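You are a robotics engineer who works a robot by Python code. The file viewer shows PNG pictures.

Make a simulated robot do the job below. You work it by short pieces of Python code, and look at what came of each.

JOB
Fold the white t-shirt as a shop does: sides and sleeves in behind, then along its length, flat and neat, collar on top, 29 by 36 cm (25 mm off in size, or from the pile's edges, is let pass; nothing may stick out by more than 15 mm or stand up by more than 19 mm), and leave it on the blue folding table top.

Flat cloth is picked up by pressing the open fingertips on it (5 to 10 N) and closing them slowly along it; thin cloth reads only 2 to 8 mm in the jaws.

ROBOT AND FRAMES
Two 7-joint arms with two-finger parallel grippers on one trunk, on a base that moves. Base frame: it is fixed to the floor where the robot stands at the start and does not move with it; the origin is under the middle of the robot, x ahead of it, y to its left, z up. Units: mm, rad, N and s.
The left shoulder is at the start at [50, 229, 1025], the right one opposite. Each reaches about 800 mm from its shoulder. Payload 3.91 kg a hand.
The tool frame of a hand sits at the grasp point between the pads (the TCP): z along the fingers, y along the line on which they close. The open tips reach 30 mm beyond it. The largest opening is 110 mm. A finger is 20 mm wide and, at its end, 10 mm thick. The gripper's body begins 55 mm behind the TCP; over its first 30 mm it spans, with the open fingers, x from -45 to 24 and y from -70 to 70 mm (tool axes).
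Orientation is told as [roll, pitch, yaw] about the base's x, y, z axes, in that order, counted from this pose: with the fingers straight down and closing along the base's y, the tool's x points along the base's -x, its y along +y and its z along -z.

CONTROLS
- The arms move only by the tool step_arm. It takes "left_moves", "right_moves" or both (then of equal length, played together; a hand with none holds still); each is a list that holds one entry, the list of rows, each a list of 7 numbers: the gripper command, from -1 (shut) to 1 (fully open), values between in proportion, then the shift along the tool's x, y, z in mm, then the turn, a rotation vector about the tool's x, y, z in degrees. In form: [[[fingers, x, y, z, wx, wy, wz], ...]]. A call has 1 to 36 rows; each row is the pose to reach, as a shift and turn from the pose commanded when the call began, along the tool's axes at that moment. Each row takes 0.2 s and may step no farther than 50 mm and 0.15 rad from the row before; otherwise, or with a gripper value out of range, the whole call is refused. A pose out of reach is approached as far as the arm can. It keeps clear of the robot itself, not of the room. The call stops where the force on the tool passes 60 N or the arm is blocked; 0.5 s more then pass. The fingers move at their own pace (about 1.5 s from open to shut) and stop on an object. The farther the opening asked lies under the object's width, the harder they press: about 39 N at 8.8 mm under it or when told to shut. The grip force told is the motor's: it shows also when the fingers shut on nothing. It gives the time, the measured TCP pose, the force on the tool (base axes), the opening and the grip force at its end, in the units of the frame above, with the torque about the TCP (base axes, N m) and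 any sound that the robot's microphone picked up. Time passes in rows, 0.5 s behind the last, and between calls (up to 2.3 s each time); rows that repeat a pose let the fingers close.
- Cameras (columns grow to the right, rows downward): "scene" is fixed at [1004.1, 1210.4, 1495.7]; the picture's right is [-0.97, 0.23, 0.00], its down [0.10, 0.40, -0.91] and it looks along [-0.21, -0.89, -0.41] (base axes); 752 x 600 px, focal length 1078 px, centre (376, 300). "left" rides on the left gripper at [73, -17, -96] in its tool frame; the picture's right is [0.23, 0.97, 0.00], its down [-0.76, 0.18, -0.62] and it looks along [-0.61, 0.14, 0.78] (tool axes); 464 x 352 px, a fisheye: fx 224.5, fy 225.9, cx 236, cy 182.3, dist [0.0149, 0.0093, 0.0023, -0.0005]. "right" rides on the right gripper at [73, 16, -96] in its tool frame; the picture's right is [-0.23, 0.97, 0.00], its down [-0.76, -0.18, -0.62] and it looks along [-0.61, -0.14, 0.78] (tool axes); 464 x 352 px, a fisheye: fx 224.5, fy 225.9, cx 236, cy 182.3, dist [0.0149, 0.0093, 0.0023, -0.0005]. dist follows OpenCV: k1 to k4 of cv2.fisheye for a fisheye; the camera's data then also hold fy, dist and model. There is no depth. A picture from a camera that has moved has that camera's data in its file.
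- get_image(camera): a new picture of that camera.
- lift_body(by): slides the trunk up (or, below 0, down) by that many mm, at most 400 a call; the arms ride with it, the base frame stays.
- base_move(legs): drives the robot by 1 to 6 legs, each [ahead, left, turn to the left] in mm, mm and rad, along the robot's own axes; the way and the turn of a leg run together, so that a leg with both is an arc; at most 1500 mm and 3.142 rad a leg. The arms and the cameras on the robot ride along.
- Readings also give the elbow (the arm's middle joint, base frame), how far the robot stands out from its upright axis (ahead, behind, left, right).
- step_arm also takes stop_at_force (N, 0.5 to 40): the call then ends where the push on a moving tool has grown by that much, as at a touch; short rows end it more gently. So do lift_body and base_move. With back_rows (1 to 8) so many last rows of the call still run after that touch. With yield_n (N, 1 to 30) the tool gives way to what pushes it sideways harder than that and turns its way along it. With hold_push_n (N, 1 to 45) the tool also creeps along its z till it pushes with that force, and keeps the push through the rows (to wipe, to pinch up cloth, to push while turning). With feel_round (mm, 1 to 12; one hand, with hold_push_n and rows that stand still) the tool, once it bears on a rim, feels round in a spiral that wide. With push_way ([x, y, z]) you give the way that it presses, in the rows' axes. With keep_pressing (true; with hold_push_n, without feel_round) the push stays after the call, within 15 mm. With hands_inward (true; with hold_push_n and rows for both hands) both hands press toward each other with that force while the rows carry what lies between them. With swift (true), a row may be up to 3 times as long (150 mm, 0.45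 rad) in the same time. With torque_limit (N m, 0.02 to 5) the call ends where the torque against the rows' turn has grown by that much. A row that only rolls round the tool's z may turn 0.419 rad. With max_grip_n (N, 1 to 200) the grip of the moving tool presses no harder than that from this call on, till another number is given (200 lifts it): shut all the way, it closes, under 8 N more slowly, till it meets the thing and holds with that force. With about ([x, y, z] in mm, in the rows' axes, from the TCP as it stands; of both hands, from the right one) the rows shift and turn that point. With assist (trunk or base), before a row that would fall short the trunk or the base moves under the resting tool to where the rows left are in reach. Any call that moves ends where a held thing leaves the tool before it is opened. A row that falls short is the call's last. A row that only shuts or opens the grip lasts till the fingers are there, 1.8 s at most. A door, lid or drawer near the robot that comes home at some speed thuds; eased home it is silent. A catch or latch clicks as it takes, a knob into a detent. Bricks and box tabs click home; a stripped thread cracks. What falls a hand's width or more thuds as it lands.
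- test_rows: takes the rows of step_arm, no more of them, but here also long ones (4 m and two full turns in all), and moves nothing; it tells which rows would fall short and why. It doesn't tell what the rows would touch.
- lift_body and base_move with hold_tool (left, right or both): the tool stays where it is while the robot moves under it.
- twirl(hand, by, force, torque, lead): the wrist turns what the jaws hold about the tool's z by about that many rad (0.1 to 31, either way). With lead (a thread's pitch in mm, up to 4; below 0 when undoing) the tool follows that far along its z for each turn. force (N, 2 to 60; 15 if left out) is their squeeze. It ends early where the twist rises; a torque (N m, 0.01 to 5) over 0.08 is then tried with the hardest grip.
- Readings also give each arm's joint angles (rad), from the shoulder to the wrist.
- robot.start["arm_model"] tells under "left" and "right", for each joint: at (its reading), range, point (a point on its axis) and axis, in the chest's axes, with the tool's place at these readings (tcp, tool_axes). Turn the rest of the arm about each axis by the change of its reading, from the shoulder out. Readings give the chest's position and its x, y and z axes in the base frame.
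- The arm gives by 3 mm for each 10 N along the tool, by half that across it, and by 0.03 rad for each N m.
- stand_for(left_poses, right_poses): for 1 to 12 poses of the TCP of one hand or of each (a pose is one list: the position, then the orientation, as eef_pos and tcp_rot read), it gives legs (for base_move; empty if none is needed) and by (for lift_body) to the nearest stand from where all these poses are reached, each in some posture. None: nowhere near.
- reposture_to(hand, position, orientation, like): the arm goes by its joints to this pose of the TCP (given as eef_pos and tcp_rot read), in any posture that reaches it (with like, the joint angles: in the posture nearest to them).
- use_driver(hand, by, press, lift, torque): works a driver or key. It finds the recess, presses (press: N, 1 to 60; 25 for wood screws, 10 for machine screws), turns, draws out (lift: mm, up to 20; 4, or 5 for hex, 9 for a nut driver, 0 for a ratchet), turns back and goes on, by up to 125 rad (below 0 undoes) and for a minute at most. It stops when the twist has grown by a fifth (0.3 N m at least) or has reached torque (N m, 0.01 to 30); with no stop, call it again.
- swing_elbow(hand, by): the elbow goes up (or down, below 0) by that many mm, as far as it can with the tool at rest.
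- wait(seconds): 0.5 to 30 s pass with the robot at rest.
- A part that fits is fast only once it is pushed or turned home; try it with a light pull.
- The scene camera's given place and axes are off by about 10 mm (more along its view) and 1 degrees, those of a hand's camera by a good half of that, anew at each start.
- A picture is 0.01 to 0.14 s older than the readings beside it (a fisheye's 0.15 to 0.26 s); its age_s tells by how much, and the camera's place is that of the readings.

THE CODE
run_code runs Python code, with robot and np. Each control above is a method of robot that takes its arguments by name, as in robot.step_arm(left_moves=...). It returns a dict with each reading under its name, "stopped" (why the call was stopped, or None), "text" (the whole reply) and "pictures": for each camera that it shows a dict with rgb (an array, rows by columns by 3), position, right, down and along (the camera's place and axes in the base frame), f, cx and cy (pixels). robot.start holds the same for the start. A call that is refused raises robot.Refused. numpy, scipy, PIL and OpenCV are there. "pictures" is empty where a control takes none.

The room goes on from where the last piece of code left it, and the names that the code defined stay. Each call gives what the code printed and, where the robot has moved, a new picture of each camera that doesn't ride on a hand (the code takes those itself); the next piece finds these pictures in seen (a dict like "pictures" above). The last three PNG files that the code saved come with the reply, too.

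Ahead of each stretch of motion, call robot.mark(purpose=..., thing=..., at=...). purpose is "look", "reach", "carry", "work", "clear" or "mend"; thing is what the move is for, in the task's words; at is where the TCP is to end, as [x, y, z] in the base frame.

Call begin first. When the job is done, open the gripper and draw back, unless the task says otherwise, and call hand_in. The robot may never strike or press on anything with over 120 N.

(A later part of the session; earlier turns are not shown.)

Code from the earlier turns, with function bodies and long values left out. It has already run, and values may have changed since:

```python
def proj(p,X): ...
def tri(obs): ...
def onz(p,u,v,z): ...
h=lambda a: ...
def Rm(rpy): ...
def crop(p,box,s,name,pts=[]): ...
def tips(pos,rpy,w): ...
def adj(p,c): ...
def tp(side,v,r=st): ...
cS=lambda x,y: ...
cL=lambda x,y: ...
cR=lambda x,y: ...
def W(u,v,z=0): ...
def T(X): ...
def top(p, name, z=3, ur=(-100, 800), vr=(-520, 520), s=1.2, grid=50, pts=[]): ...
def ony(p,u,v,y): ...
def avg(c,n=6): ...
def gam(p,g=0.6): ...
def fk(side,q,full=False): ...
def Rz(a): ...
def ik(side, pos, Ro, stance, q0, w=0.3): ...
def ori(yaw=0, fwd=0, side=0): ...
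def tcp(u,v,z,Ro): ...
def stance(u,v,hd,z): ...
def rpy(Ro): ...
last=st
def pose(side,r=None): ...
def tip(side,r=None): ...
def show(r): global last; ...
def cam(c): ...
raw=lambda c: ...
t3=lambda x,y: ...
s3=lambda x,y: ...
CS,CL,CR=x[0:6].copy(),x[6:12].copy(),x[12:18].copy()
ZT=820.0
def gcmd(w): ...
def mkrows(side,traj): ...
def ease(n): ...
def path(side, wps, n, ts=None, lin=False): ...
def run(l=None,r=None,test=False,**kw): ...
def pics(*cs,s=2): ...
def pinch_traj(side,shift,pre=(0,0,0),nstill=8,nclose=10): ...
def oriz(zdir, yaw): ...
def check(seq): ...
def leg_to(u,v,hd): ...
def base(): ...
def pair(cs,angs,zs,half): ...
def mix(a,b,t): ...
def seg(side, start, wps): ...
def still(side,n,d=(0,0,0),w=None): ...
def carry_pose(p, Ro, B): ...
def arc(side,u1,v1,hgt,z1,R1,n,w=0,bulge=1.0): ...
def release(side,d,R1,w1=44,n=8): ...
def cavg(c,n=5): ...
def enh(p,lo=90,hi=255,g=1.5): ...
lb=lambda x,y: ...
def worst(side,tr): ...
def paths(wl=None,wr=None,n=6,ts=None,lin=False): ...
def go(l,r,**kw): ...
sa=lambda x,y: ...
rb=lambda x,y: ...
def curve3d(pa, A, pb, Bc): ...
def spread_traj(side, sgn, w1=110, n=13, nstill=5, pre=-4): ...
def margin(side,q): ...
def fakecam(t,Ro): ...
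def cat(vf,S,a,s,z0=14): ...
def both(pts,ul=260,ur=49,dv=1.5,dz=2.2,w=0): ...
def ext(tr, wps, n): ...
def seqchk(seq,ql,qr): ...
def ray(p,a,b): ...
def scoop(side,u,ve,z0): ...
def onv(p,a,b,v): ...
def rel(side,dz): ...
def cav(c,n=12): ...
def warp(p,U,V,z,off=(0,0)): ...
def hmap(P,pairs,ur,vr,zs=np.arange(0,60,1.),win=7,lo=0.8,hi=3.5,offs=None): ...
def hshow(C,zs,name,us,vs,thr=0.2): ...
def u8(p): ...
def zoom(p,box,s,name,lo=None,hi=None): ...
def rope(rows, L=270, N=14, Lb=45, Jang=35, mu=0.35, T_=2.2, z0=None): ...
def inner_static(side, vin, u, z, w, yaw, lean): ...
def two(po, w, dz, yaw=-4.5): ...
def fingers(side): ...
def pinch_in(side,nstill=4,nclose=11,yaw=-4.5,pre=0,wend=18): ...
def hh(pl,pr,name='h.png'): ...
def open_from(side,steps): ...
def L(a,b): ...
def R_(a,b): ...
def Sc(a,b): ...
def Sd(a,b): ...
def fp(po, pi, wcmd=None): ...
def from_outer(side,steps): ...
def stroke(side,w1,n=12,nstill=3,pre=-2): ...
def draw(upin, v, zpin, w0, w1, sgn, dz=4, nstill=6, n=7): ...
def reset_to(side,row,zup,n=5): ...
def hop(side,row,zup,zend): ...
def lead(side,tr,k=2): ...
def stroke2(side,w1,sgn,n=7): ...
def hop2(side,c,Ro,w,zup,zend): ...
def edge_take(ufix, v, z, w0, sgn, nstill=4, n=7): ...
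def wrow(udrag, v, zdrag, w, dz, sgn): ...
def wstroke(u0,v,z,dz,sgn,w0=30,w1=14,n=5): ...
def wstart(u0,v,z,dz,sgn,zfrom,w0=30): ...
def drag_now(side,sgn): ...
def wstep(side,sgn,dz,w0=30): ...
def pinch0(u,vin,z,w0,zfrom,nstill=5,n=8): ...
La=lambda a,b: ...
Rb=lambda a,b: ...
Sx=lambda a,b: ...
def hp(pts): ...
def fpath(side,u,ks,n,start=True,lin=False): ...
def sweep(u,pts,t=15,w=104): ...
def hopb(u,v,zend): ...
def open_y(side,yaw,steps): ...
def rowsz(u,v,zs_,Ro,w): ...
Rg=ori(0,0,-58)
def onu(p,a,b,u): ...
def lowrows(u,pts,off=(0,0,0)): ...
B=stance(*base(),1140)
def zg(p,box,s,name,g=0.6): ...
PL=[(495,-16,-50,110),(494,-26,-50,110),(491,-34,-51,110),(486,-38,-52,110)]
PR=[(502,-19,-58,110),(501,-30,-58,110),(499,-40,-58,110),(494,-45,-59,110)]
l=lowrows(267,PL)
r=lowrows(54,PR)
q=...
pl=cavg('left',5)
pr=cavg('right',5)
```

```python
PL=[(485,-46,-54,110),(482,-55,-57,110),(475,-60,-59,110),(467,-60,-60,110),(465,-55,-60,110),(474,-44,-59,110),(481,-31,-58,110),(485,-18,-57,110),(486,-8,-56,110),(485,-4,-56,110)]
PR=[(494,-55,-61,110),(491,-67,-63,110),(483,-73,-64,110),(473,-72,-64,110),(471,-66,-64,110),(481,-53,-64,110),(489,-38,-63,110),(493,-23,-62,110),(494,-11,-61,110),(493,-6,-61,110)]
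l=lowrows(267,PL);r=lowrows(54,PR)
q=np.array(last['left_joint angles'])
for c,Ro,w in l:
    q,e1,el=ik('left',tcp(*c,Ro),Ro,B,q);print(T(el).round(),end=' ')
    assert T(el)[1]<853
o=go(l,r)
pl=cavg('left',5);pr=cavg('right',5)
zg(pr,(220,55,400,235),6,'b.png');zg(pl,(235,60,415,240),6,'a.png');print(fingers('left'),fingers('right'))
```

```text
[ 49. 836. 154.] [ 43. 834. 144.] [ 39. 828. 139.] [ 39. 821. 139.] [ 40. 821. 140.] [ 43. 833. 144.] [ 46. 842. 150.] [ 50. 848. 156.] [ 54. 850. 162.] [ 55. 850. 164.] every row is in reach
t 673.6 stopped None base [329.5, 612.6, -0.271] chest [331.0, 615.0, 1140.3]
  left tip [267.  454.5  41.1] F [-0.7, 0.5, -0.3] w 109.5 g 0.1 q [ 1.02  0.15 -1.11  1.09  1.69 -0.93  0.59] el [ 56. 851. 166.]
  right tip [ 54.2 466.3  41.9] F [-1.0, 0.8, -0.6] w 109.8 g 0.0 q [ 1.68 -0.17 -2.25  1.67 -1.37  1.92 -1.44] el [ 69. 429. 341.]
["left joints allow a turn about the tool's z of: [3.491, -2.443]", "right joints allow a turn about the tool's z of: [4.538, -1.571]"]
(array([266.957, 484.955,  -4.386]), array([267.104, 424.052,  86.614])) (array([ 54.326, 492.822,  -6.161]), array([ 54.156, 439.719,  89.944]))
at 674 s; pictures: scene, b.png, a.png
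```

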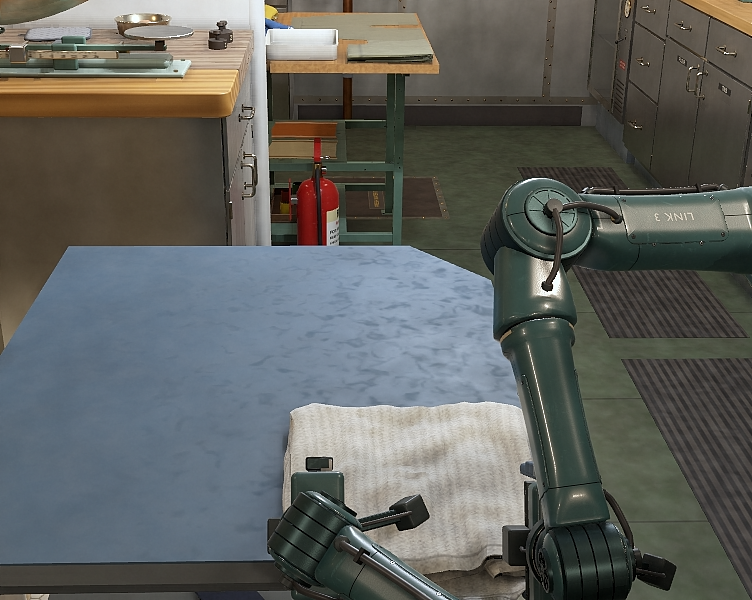

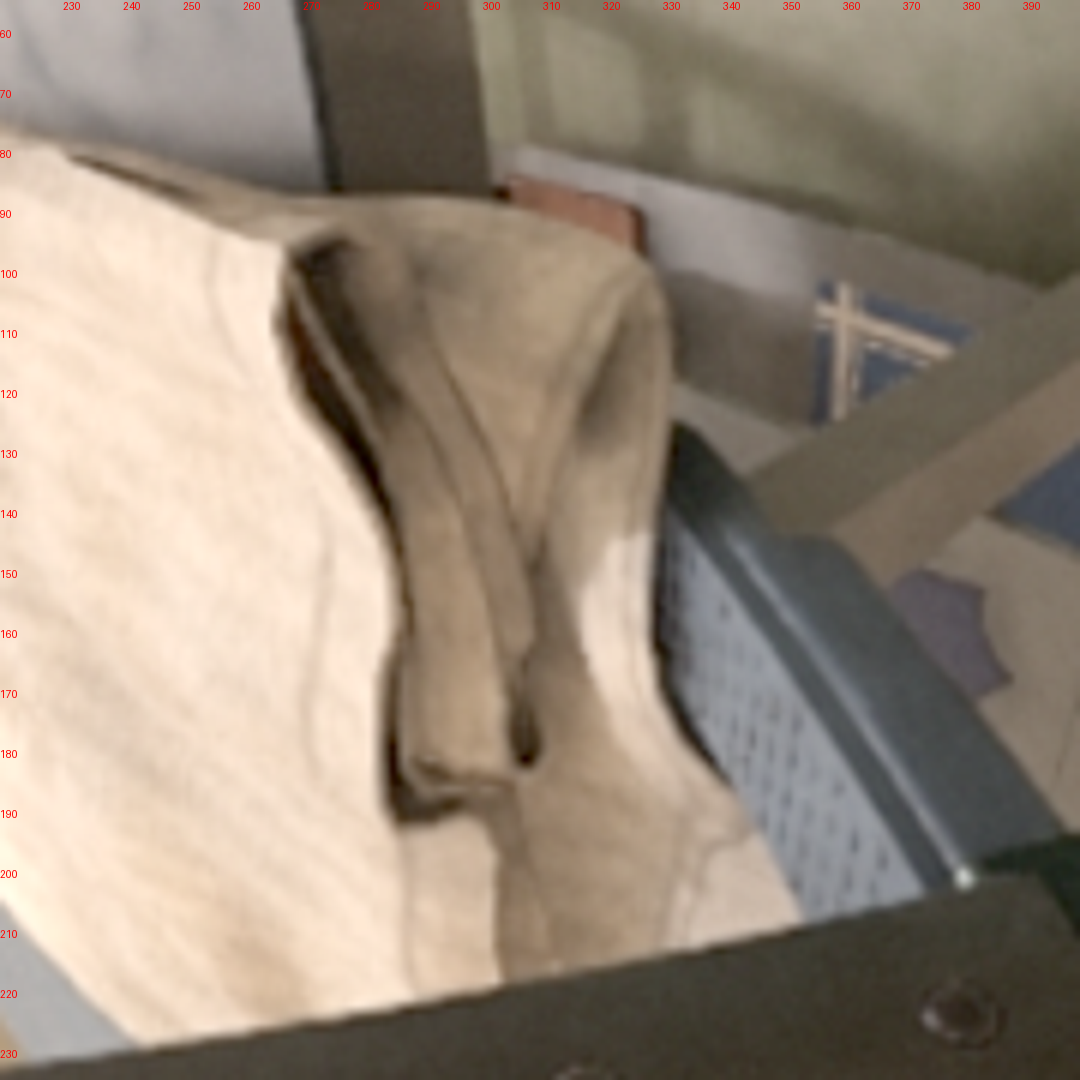

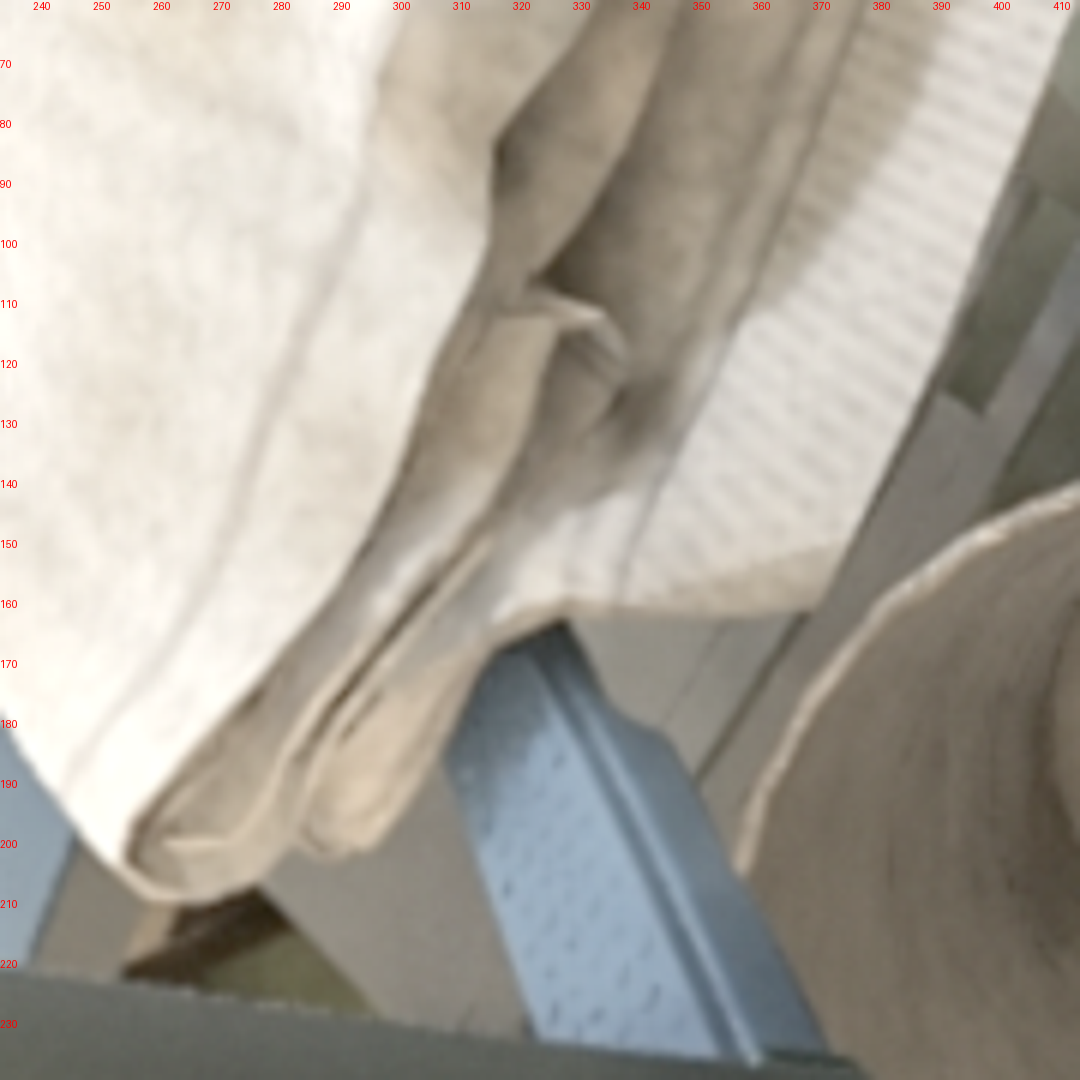

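```python
PL=[(482,-4,-57,104),(477,-4,-58,96),(471,-4,-59,86),(466,-3,-60,76),(462,-1,-60,66),(461,0,-60,60),(461,0,-60,60)]
PR=[(489,-6,-62,104),(482,-7,-63,96),(474,-7,-64,86),(466,-6,-64,76),(460,-4,-63,66),(458,-3,-62,60),(458,-3,-62,60)]
l=lowrows(267,PL);r=lowrows(54,PR)
q=np.array(last['left_joint angles'])
for c,Ro,w in l+lowrows(267,[(461,1,-56,9)]):
    q,e1,el=ik('left',tcp(*c,Ro),Ro,B,q);print(T(el).round(),end=' ')
    assert T(el)[1]<853
o=go(l,r)
pl=cavg('left',5);pr=cavg('right',5)
zg(pr,(200,65,380,245),6,'b.png');zg(pl,(205,60,385,240),6,'a.png');print(fingers('left'),fingers('right'))
```

```text
[ 54. 850. 162.] [ 52. 848. 159.] [ 50. 845. 155.] [ 48. 843. 152.] [ 47. 841. 151.] [ 47. 841. 151.] [ 47. 841. 151.] [ 47. 845. 151.] every row is in reach
t 675.9 stopped None base [329.5, 612.6, -0.271] chest [331.1, 615.0, 1140.3]
  left tip [267.1 446.   26.4] F [-0.9, 0.7, -0.1] w 60.5 g 0.0 q [ 0.96  0.12 -1.06  1.03  1.73 -0.9   0.47] el [ 47. 841. 151.]
  right tip [ 54.6 444.2  23.2] F [-1.1, 1.9, -0.5] w 61.9 g 0.0 q [ 1.65 -0.13 -2.31  1.68 -1.41  1.89 -1.45] el [ 71. 418. 331.]
["left joints allow a turn about the tool's z of: [3.491, -2.618]", "right joints allow a turn about the tool's z of: [4.538, -1.571]"]
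(array([267.231, 461.032,   0.223]), array([266.974, 430.877,  52.671])) (array([ 54.41 , 458.772,  -4.112]), array([ 54.804, 429.706,  50.538]))
at 676 s; pictures: scene, b.png, a.png
```

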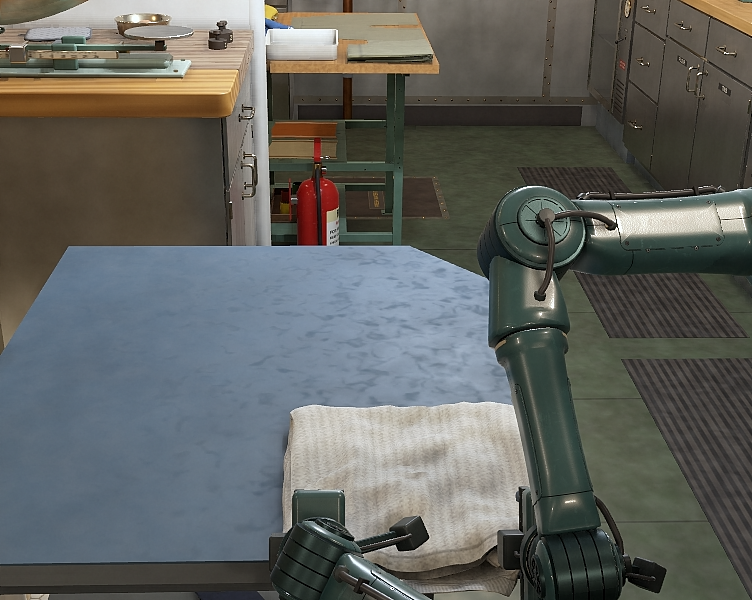

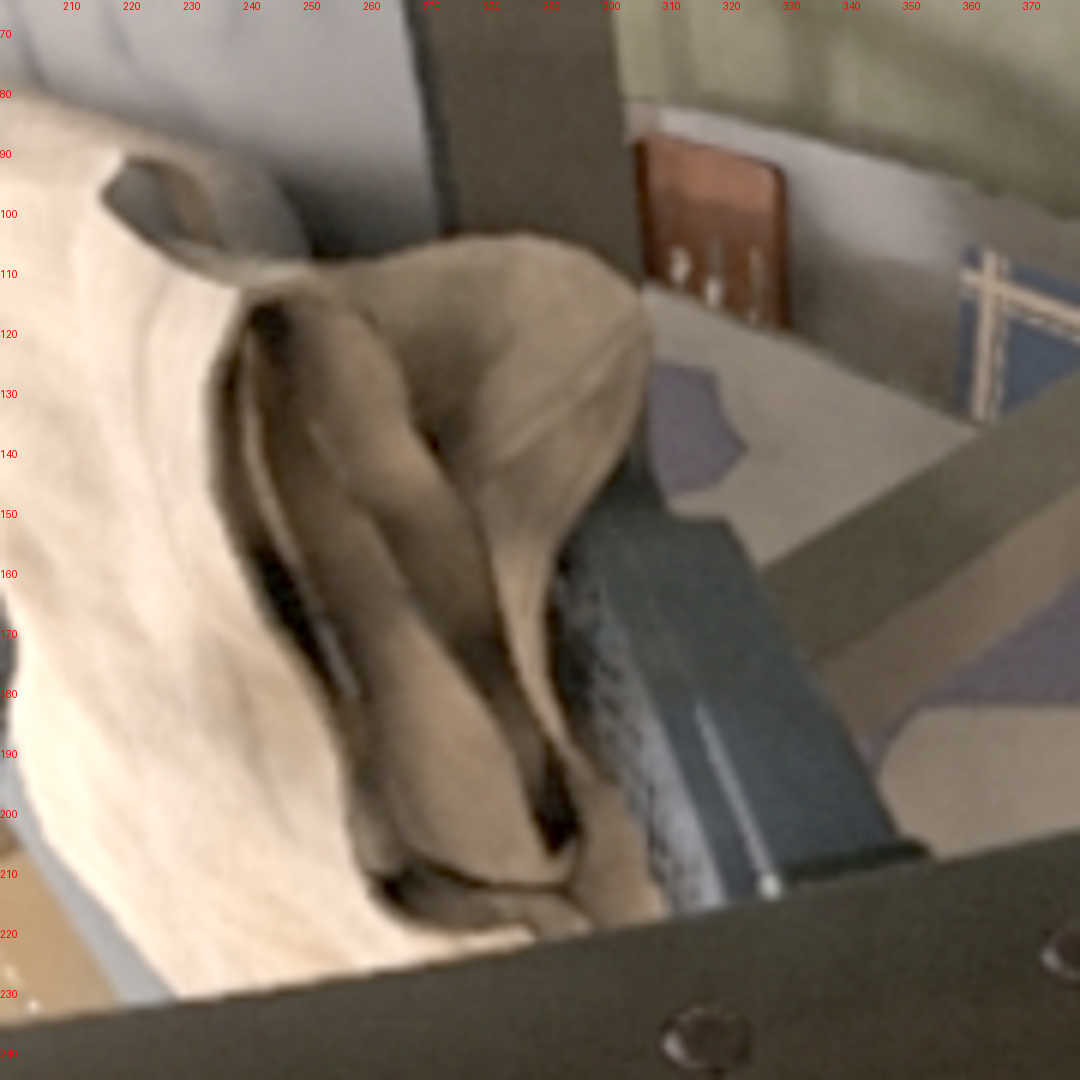

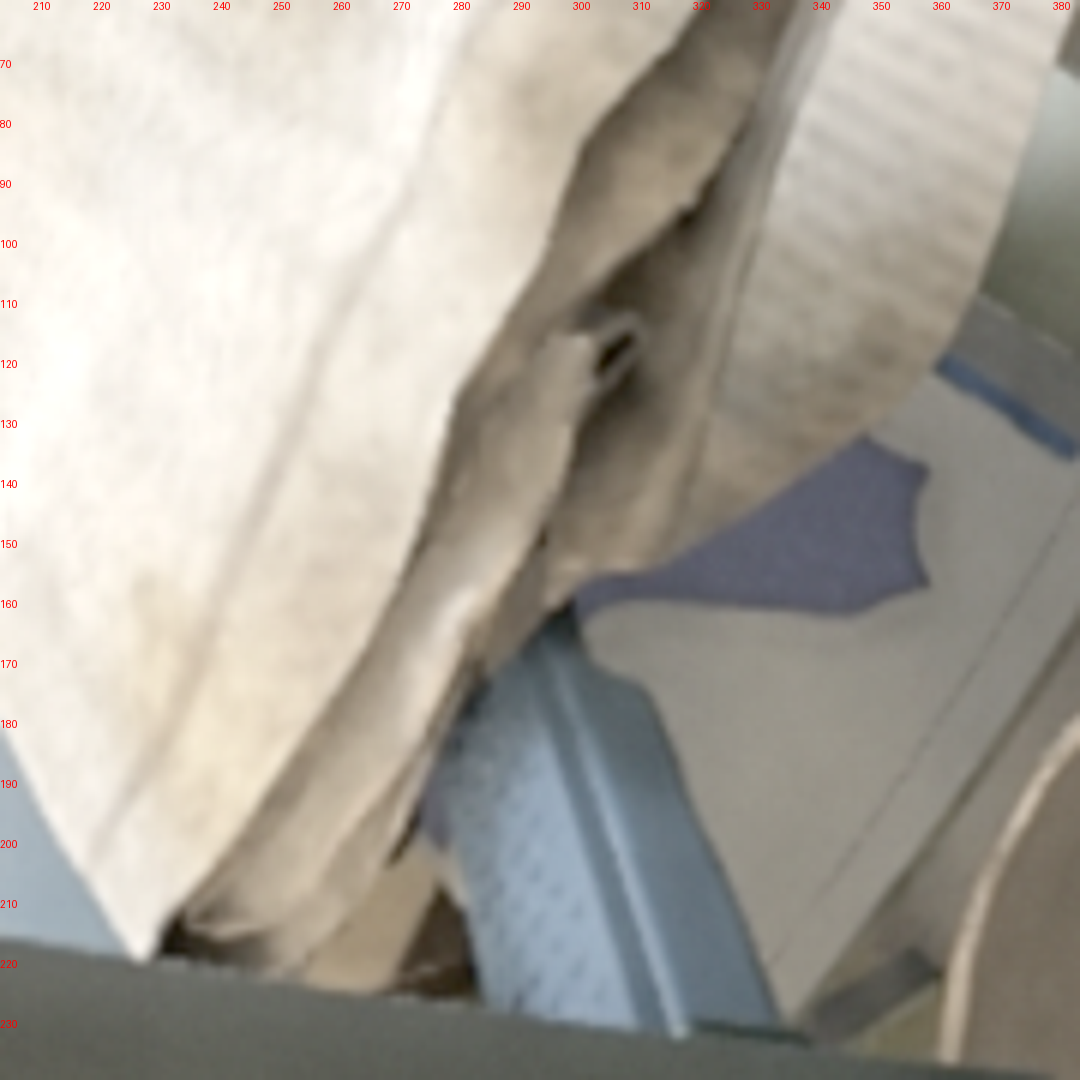

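```python
p0=adj(robot.start['pictures']['scene'],CS)
top(p0,'a.png',z=3,ur=(-50,750),vr=(-470,470),s=1.3)
ps=cavg('scene')
for a,b in [(310,404),(400,406),(480,402)]: print([tuple(float(x) for x in T(onz(ps,a,b,ZT+z)).round()[:2]) for z in (20,28,35)])
crop(ps,(260,380,600,600),4,'b.png');hh(pl,pr)
```

```text
[(282.0, 160.0), (281.0, 174.0), (281.0, 187.0)]
[(170.0, 168.0), (171.0, 182.0), (172.0, 195.0)]
[(69.0, 161.0), (71.0, 175.0), (73.0, 188.0)]
at 676 s; pictures: a.png, b.png, h.png
```

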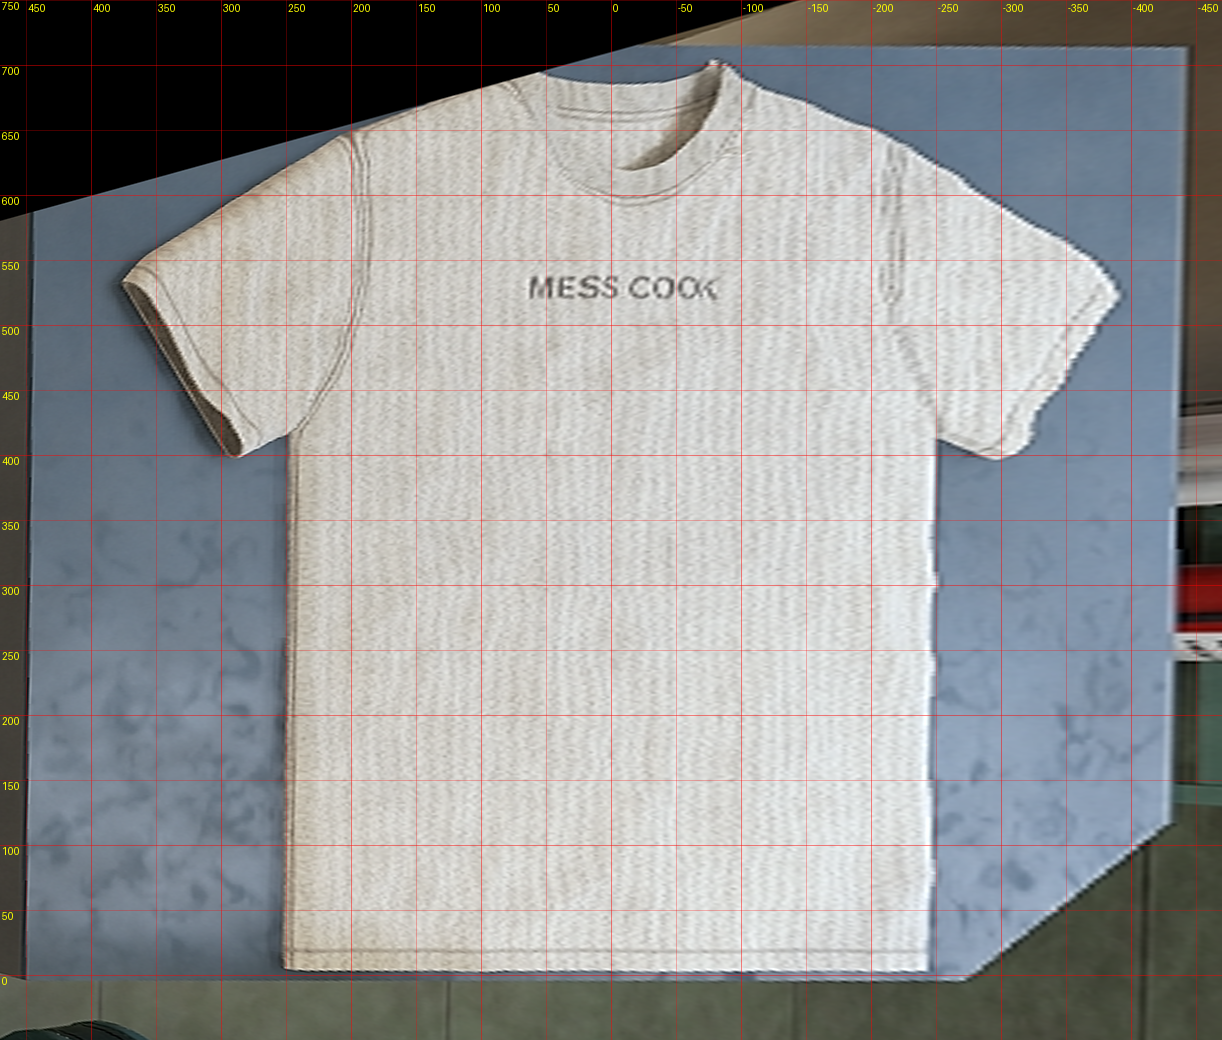

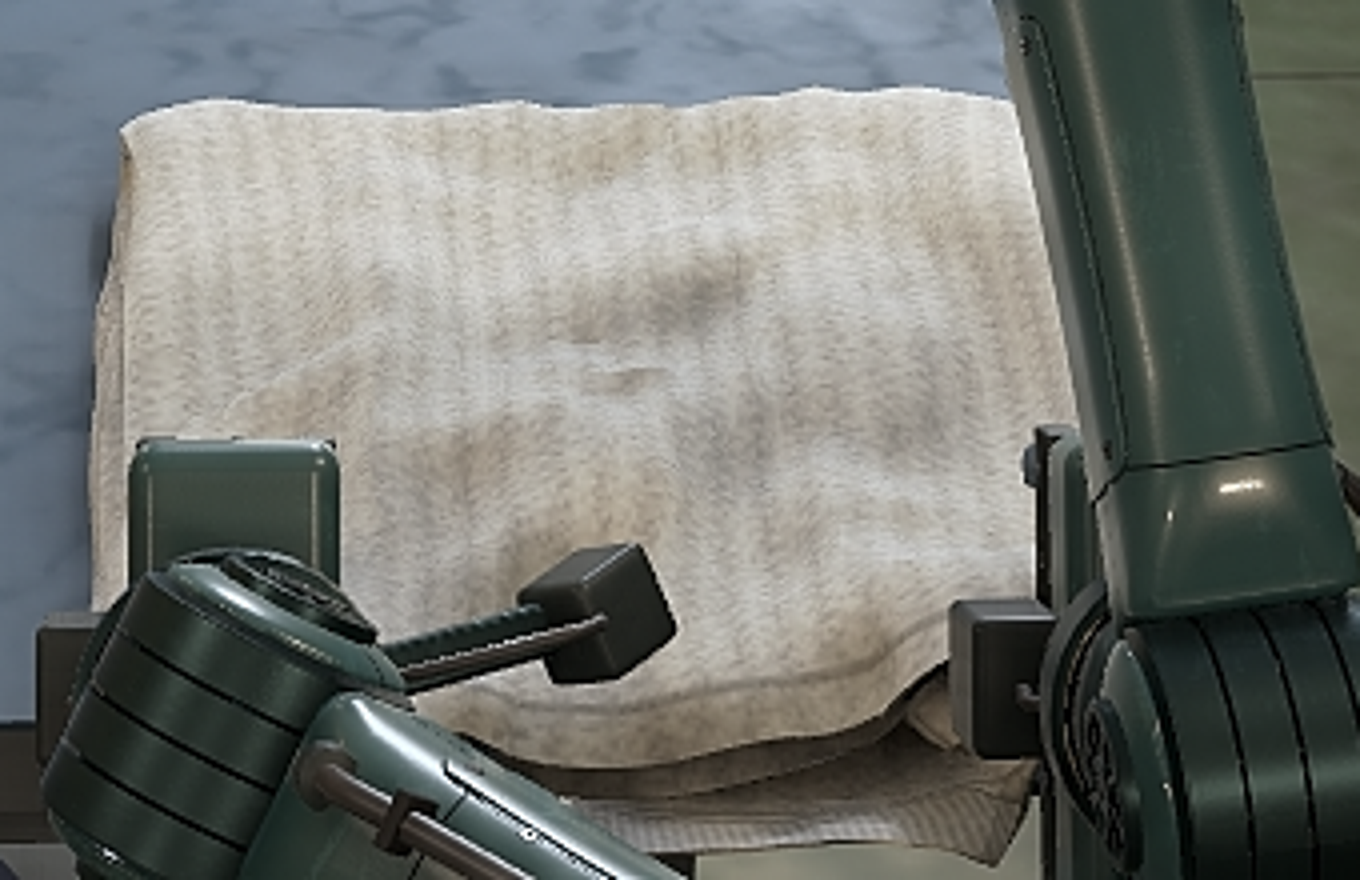

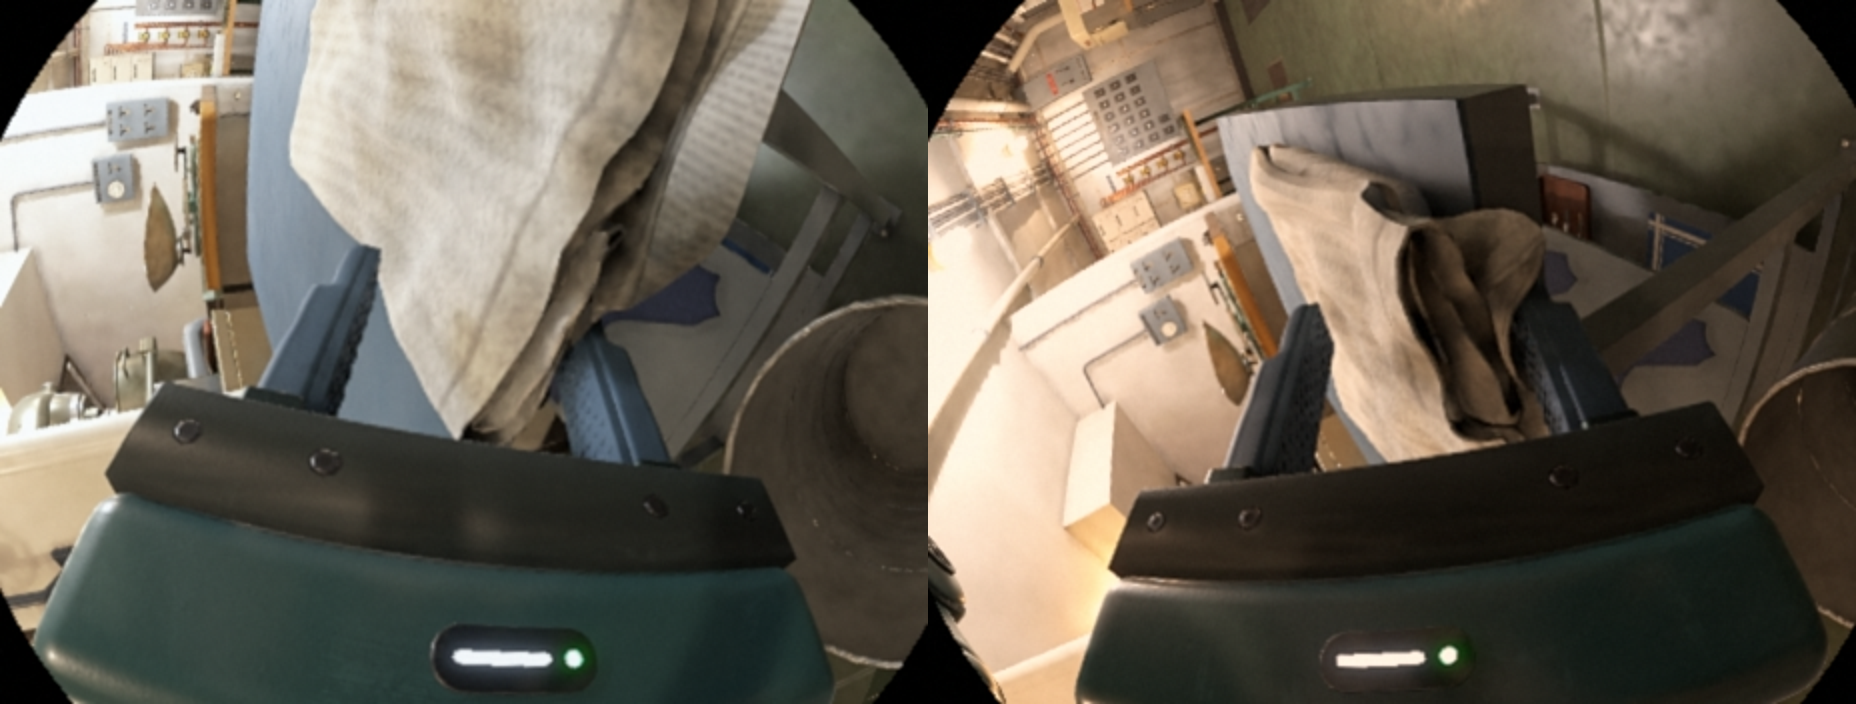

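```python
PL=[(462,6,-59,66),(466,11,-57,76),(472,14,-55,88),(479,13,-54,100),(485,10,-53,110),(490,5,-52,110),(492,1,-51,110)]
PR=[(460,2,-62,66),(465,8,-61,76),(473,11,-60,88),(482,11,-59,100),(490,8,-58,110),(497,3,-58,110),(501,-2,-58,110)]
l=lowrows(267,PL);r=lowrows(54,PR)
q=np.array(last['left_joint angles'])
for c,Ro,w in l:
    q,e1,el=ik('left',tcp(*c,Ro),Ro,B,q);print(T(el).round(),end=' ')
    assert T(el)[1]<853
robot.mark(purpose="mend",thing="white t-shirt: draw the rucked collar end out again",at=tcp(*l[-1][0],l[-1][1]).tolist())
o=go(l,r)
pl=cavg('left',5);pr=cavg('right',5)
zg(pr,(220,55,400,235),6,'b.png');zg(pl,(235,60,415,240),6,'a.png');print(fingers('left'),fingers('right'))
```

```text
[ 50. 842. 156.] [ 55. 843. 164.] [ 60. 845. 172.] [ 62. 847. 176.] [ 63. 848. 179.] [ 63. 850. 178.] [ 63. 849. 179.] every row is in reach
t 677.9 stopped None base [329.5, 612.6, -0.271] chest [331.0, 615.0, 1140.3]
  left tip [266.7 457.3  43.2] F [-0.6, 0.4, 0.1] w 109.5 g 0.1 q [ 1.07  0.15 -1.14  1.1   1.62 -0.97  0.69] el [ 63. 849. 178.]
  right tip [ 53.2 471.3  45.1] F [-1.3, 0.7, 0.0] w 110.0 g 0.2 q [ 1.7  -0.14 -2.22  1.7  -1.37  1.9  -1.44] el [ 70. 421. 348.]
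["left joints allow a turn about the tool's z of: [3.665, -2.269]", "right joints allow a turn about the tool's z of: [3.491, -1.571]"]
(array([266.607, 491.734,   0.673]), array([266.737, 422.813,  85.762])) (array([ 53.495, 500.491,  -1.535]), array([ 52.995, 442.08 ,  91.674]))
at 678 s; pictures: scene, b.png, a.png
```

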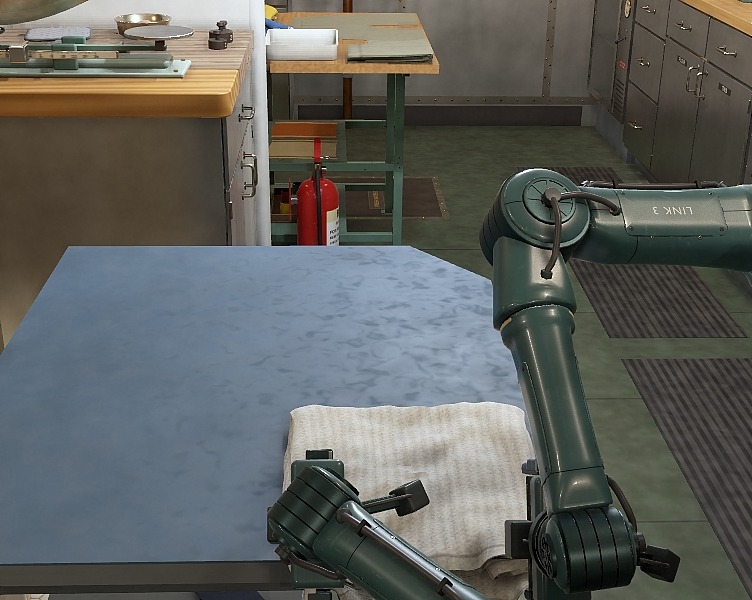

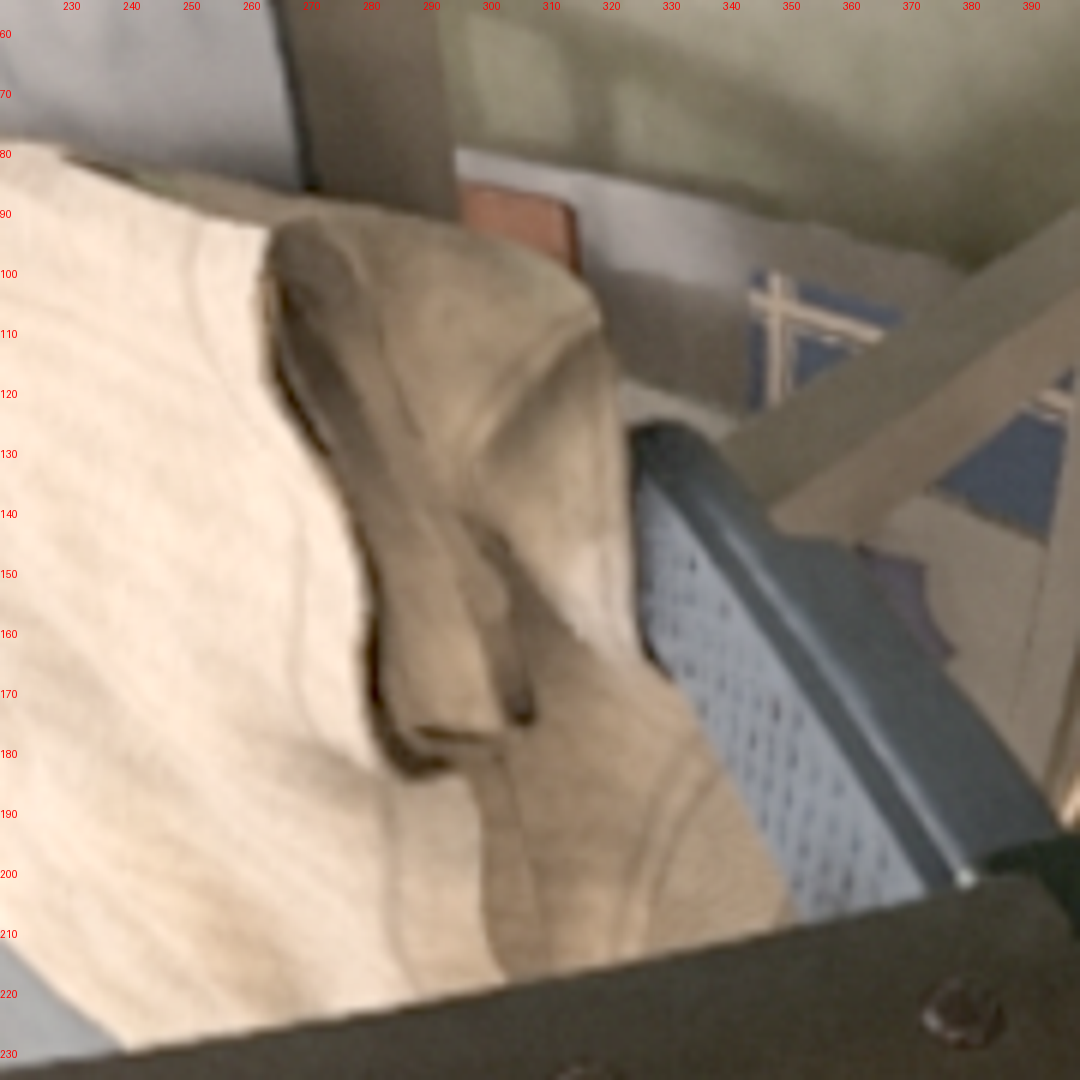

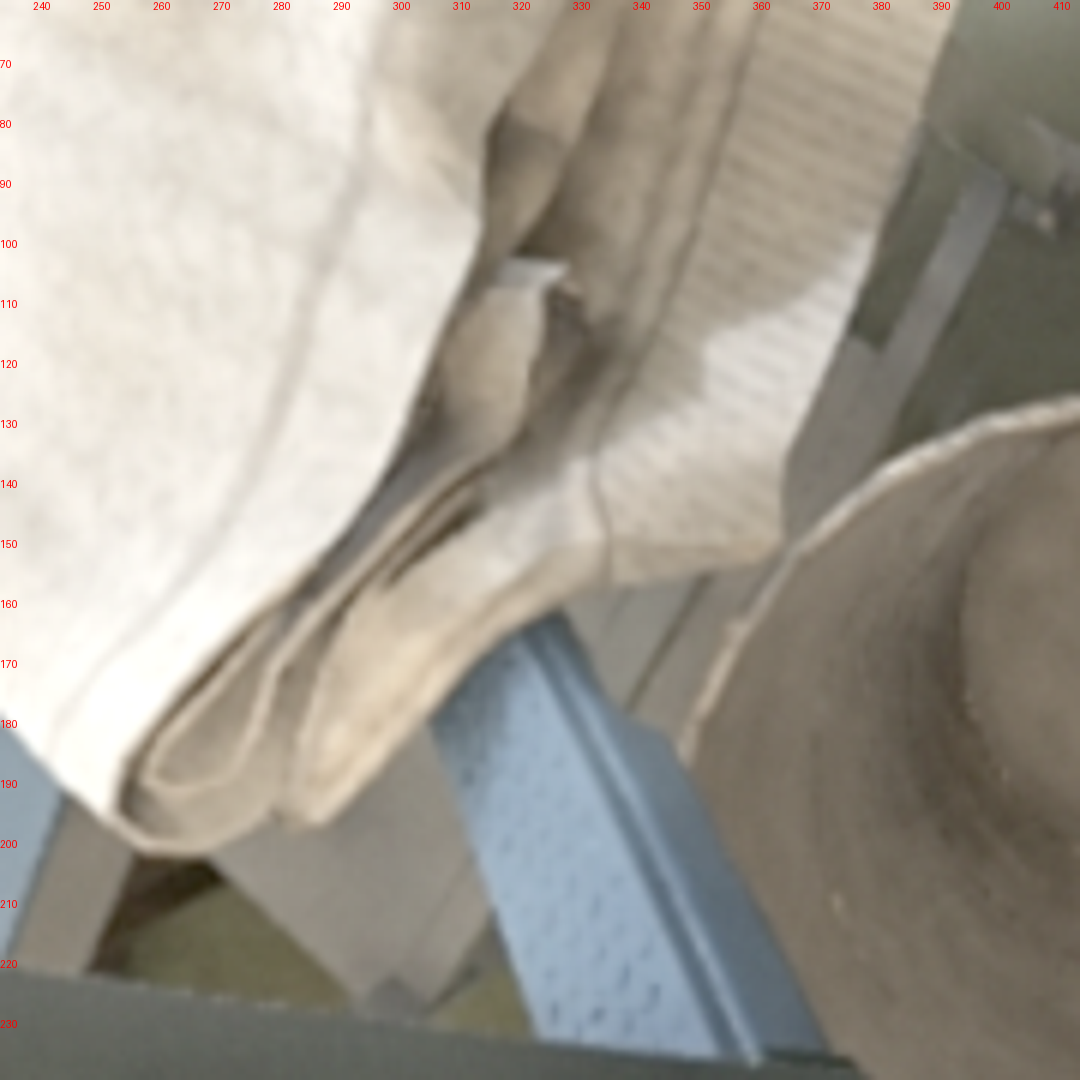

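```python
PL=[(491,-8,-51,110),(490,-26,-51,110),(488,-45,-53,110),(483,-59,-57,110),(473,-64,-60,110),(463,-63,-61,110),(459,-60,-61,110)]
PR=[(500,-11,-58,110),(499,-31,-59,110),(497,-53,-61,110),(491,-69,-63,110),(478,-75,-65,110),(463,-75,-66,110),(456,-72,-66,110)]
l=lowrows(267,PL);r=lowrows(54,PR)
q=np.array(last['left_joint angles'])
for c,Ro,w in l:
    q,e1,el=ik('left',tcp(*c,Ro),Ro,B,q);print(T(el).round(),end=' ')
    assert T(el)[1]<853
robot.mark(purpose="reach",thing="white t-shirt: overhanging collar end",at=tcp(267,462,5,Rg).tolist())
o=go(l,r)
pl=cavg('left',5);pr=cavg('right',5)
zg(pr,(200,85,380,265),6,'b.png');zg(pl,(215,60,395,240),6,'a.png');print(fingers('left'),fingers('right'))
```

```text
[ 61. 846. 174.] [ 57. 841. 167.] [ 50. 838. 156.] [ 42. 834. 143.] [ 37. 825. 136.] [ 37. 817. 137.] [ 38. 815. 138.] every row is in reach
t 679.8 stopped None base [329.5, 612.6, -0.271] chest [330.9, 615.2, 1141.2]
  left tip [267.1 432.4 -12.4] F [-0.9, 0.6, 0.0] w 109.5 g 0.0 q [ 0.92  0.03 -1.04  0.86  1.76 -0.88  0.31] el [ 38. 815. 140.]
  right tip [ 54.3 433.7 -21.9] F [-1.1, 1.1, -0.5] w 110.0 g 0.0 q [ 1.52 -0.18 -2.41  1.55 -1.47  1.88 -1.46] el [ 68. 432. 289.]
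["left joints allow a turn about the tool's z of: [3.316, -2.793]", "right joints allow a turn about the tool's z of: [4.363, -1.396]"]
(array([267.043, 459.05 , -60.229]), array([267.065, 405.806,  35.454])) (array([ 54.302, 455.983, -72.236]), array([ 54.344, 411.451,  28.346]))
at 680 s; pictures: scene, b.png, a.png
```

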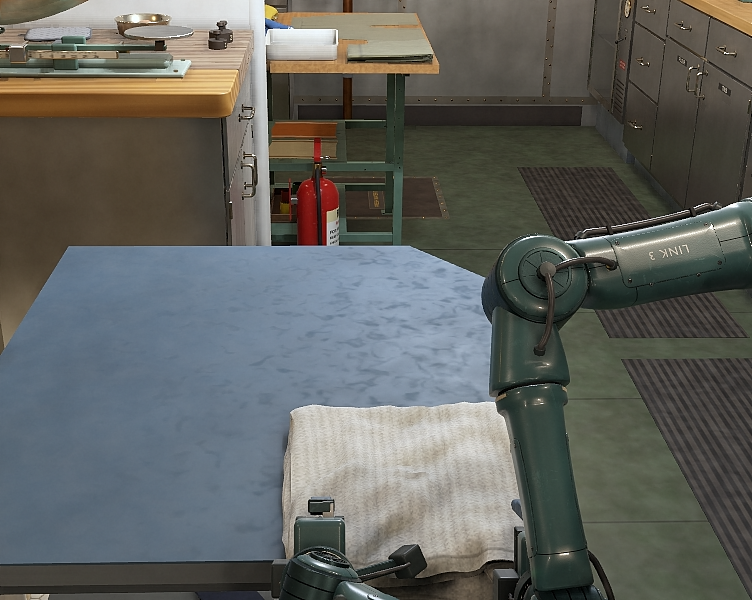

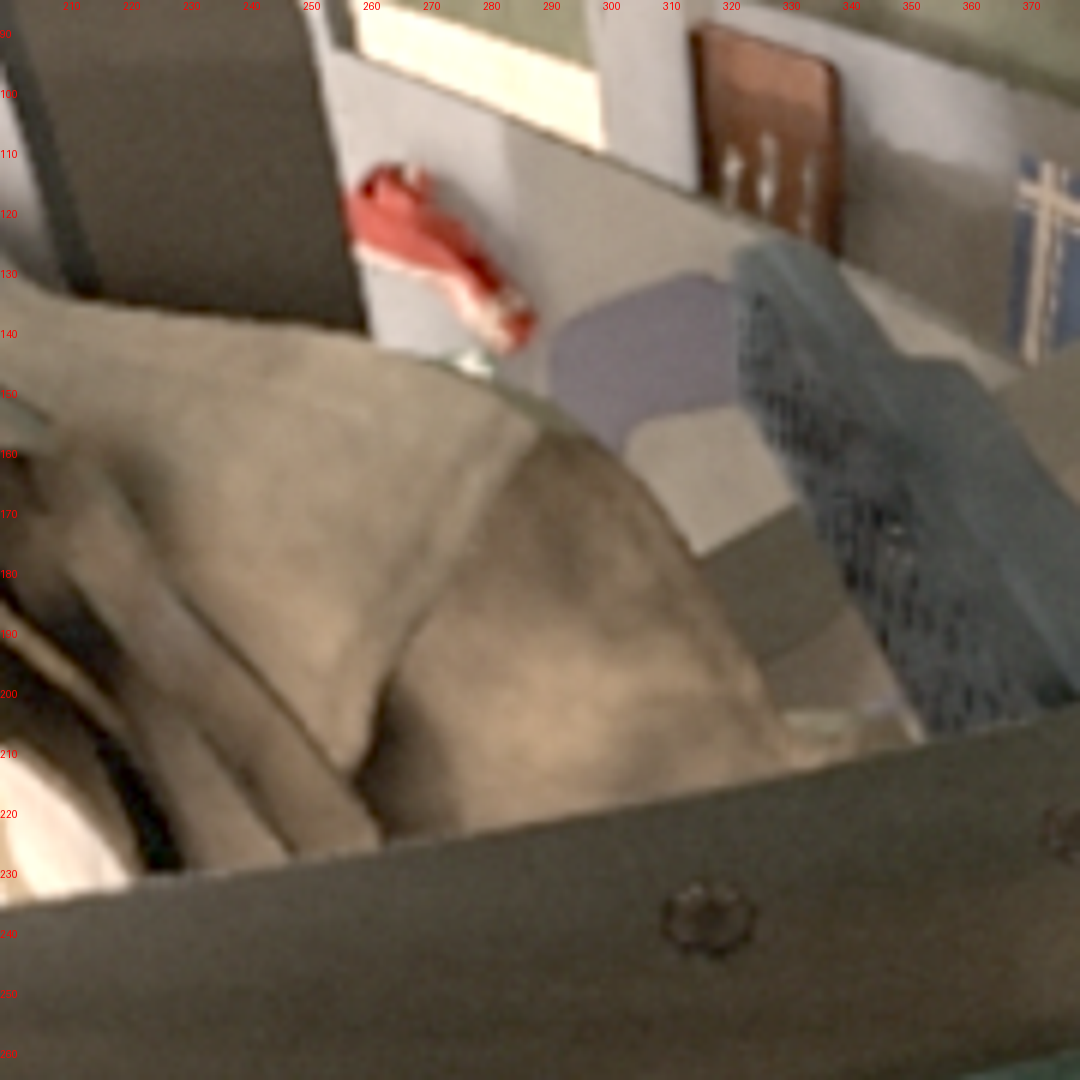

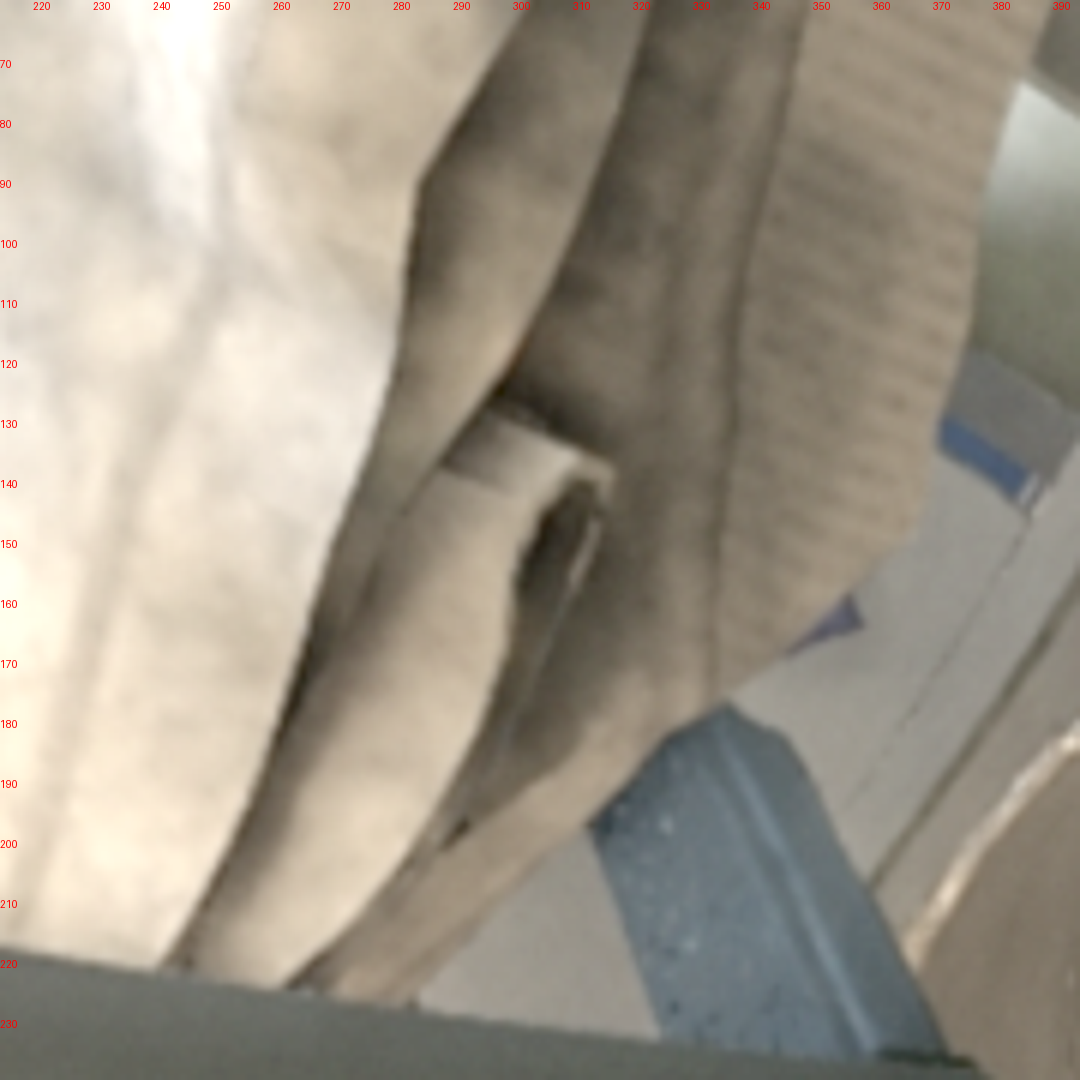

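```python
for a,b,u in [(332,176,249),(322,183,257),(303,204,272),(283,226,287)]: print('L',onu(pl,a,b,u))
for a,b,u in [(290,153,24),(305,165,36),(315,181,46),(328,207,62)]: print('R',onu(pr,a,b,u))
PL=[(459,-52,-61,108),(460,-41,-61,100),(462,-29,-61,88),(464,-17,-61,76),(465,-7,-60,64),(464,-1,-60,52),(463,1,-59,40),(463,1,-59,40)]
PR=[(456,-64,-66,108),(459,-52,-66,100),(463,-38,-65,88),(466,-24,-64,76),(466,-12,-63,64),(464,-4,-62,52),(462,-2,-61,40),(462,-2,-61,40)]
l=lowrows(267,PL);r=lowrows(54,PR)
q=np.array(last['left_joint angles'])
for c,Ro,w in l+lowrows(267,[(463,1,-59,9)]):
    q,e1,el=ik('left',tcp(*c,Ro),Ro,B,q);print(T(el).round(),end=' ')
    assert T(el)[1]<853
o=go(l,r)
pl=cavg('left',5);pr=cavg('right',5)
zg(pr,(190,75,370,255),6,'b.png');zg(pl,(195,60,375,240),6,'a.png');print(fingers('left'),fingers('right'))
```

```text
L [249.  491.3 -36.3]
L [257.  487.8 -36.9]
L [272.  487.5 -30.2]
L [287.  488.5 -21. ]
R [ 24.  495.5 -21.8]
R [ 36.  492.3 -30.9]
R [ 46.  494.4 -34.8]
R [ 62.  499.8 -39. ]
[ 40. 818. 141.] [ 41. 824. 142.] [ 42. 831. 143.] [ 43. 837. 145.] [ 45. 842. 148.] [ 45. 844. 148.] [ 46. 844. 149.] [ 46. 844. 149.] [ 42. 847. 144.] every row is in reach
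t 682.3 stopped None base [329.5, 612.6, -0.271] chest [330.9, 615.2, 1141.2]
  left tip [267.3 452.6  19. ] F [-0.8, 0.4, -0.3] w 55.7 g 0.0 q [ 0.95  0.13 -1.06  1.03  1.71 -0.91  0.46] el [ 45. 844. 149.]
  right tip [ 53.8 452.4  15.8] F [-1.3, 1.1, -0.4] w 68.0 g 0.1 q [ 1.63 -0.15 -2.3   1.67 -1.43  1.88 -1.44] el [ 72. 423. 325.]
["left joints allow a turn about the tool's z of: [3.491, -2.618]", "right joints allow a turn about the tool's z of: [4.538, -1.571]"]
(array([267.301, 466.88 ,  -4.897]), array([267.217, 438.3  ,  42.911])) (array([ 53.813, 468.978, -13.916]), array([ 53.756, 435.793,  45.437]))
at 684 s; pictures: scene, b.png, a.png
```

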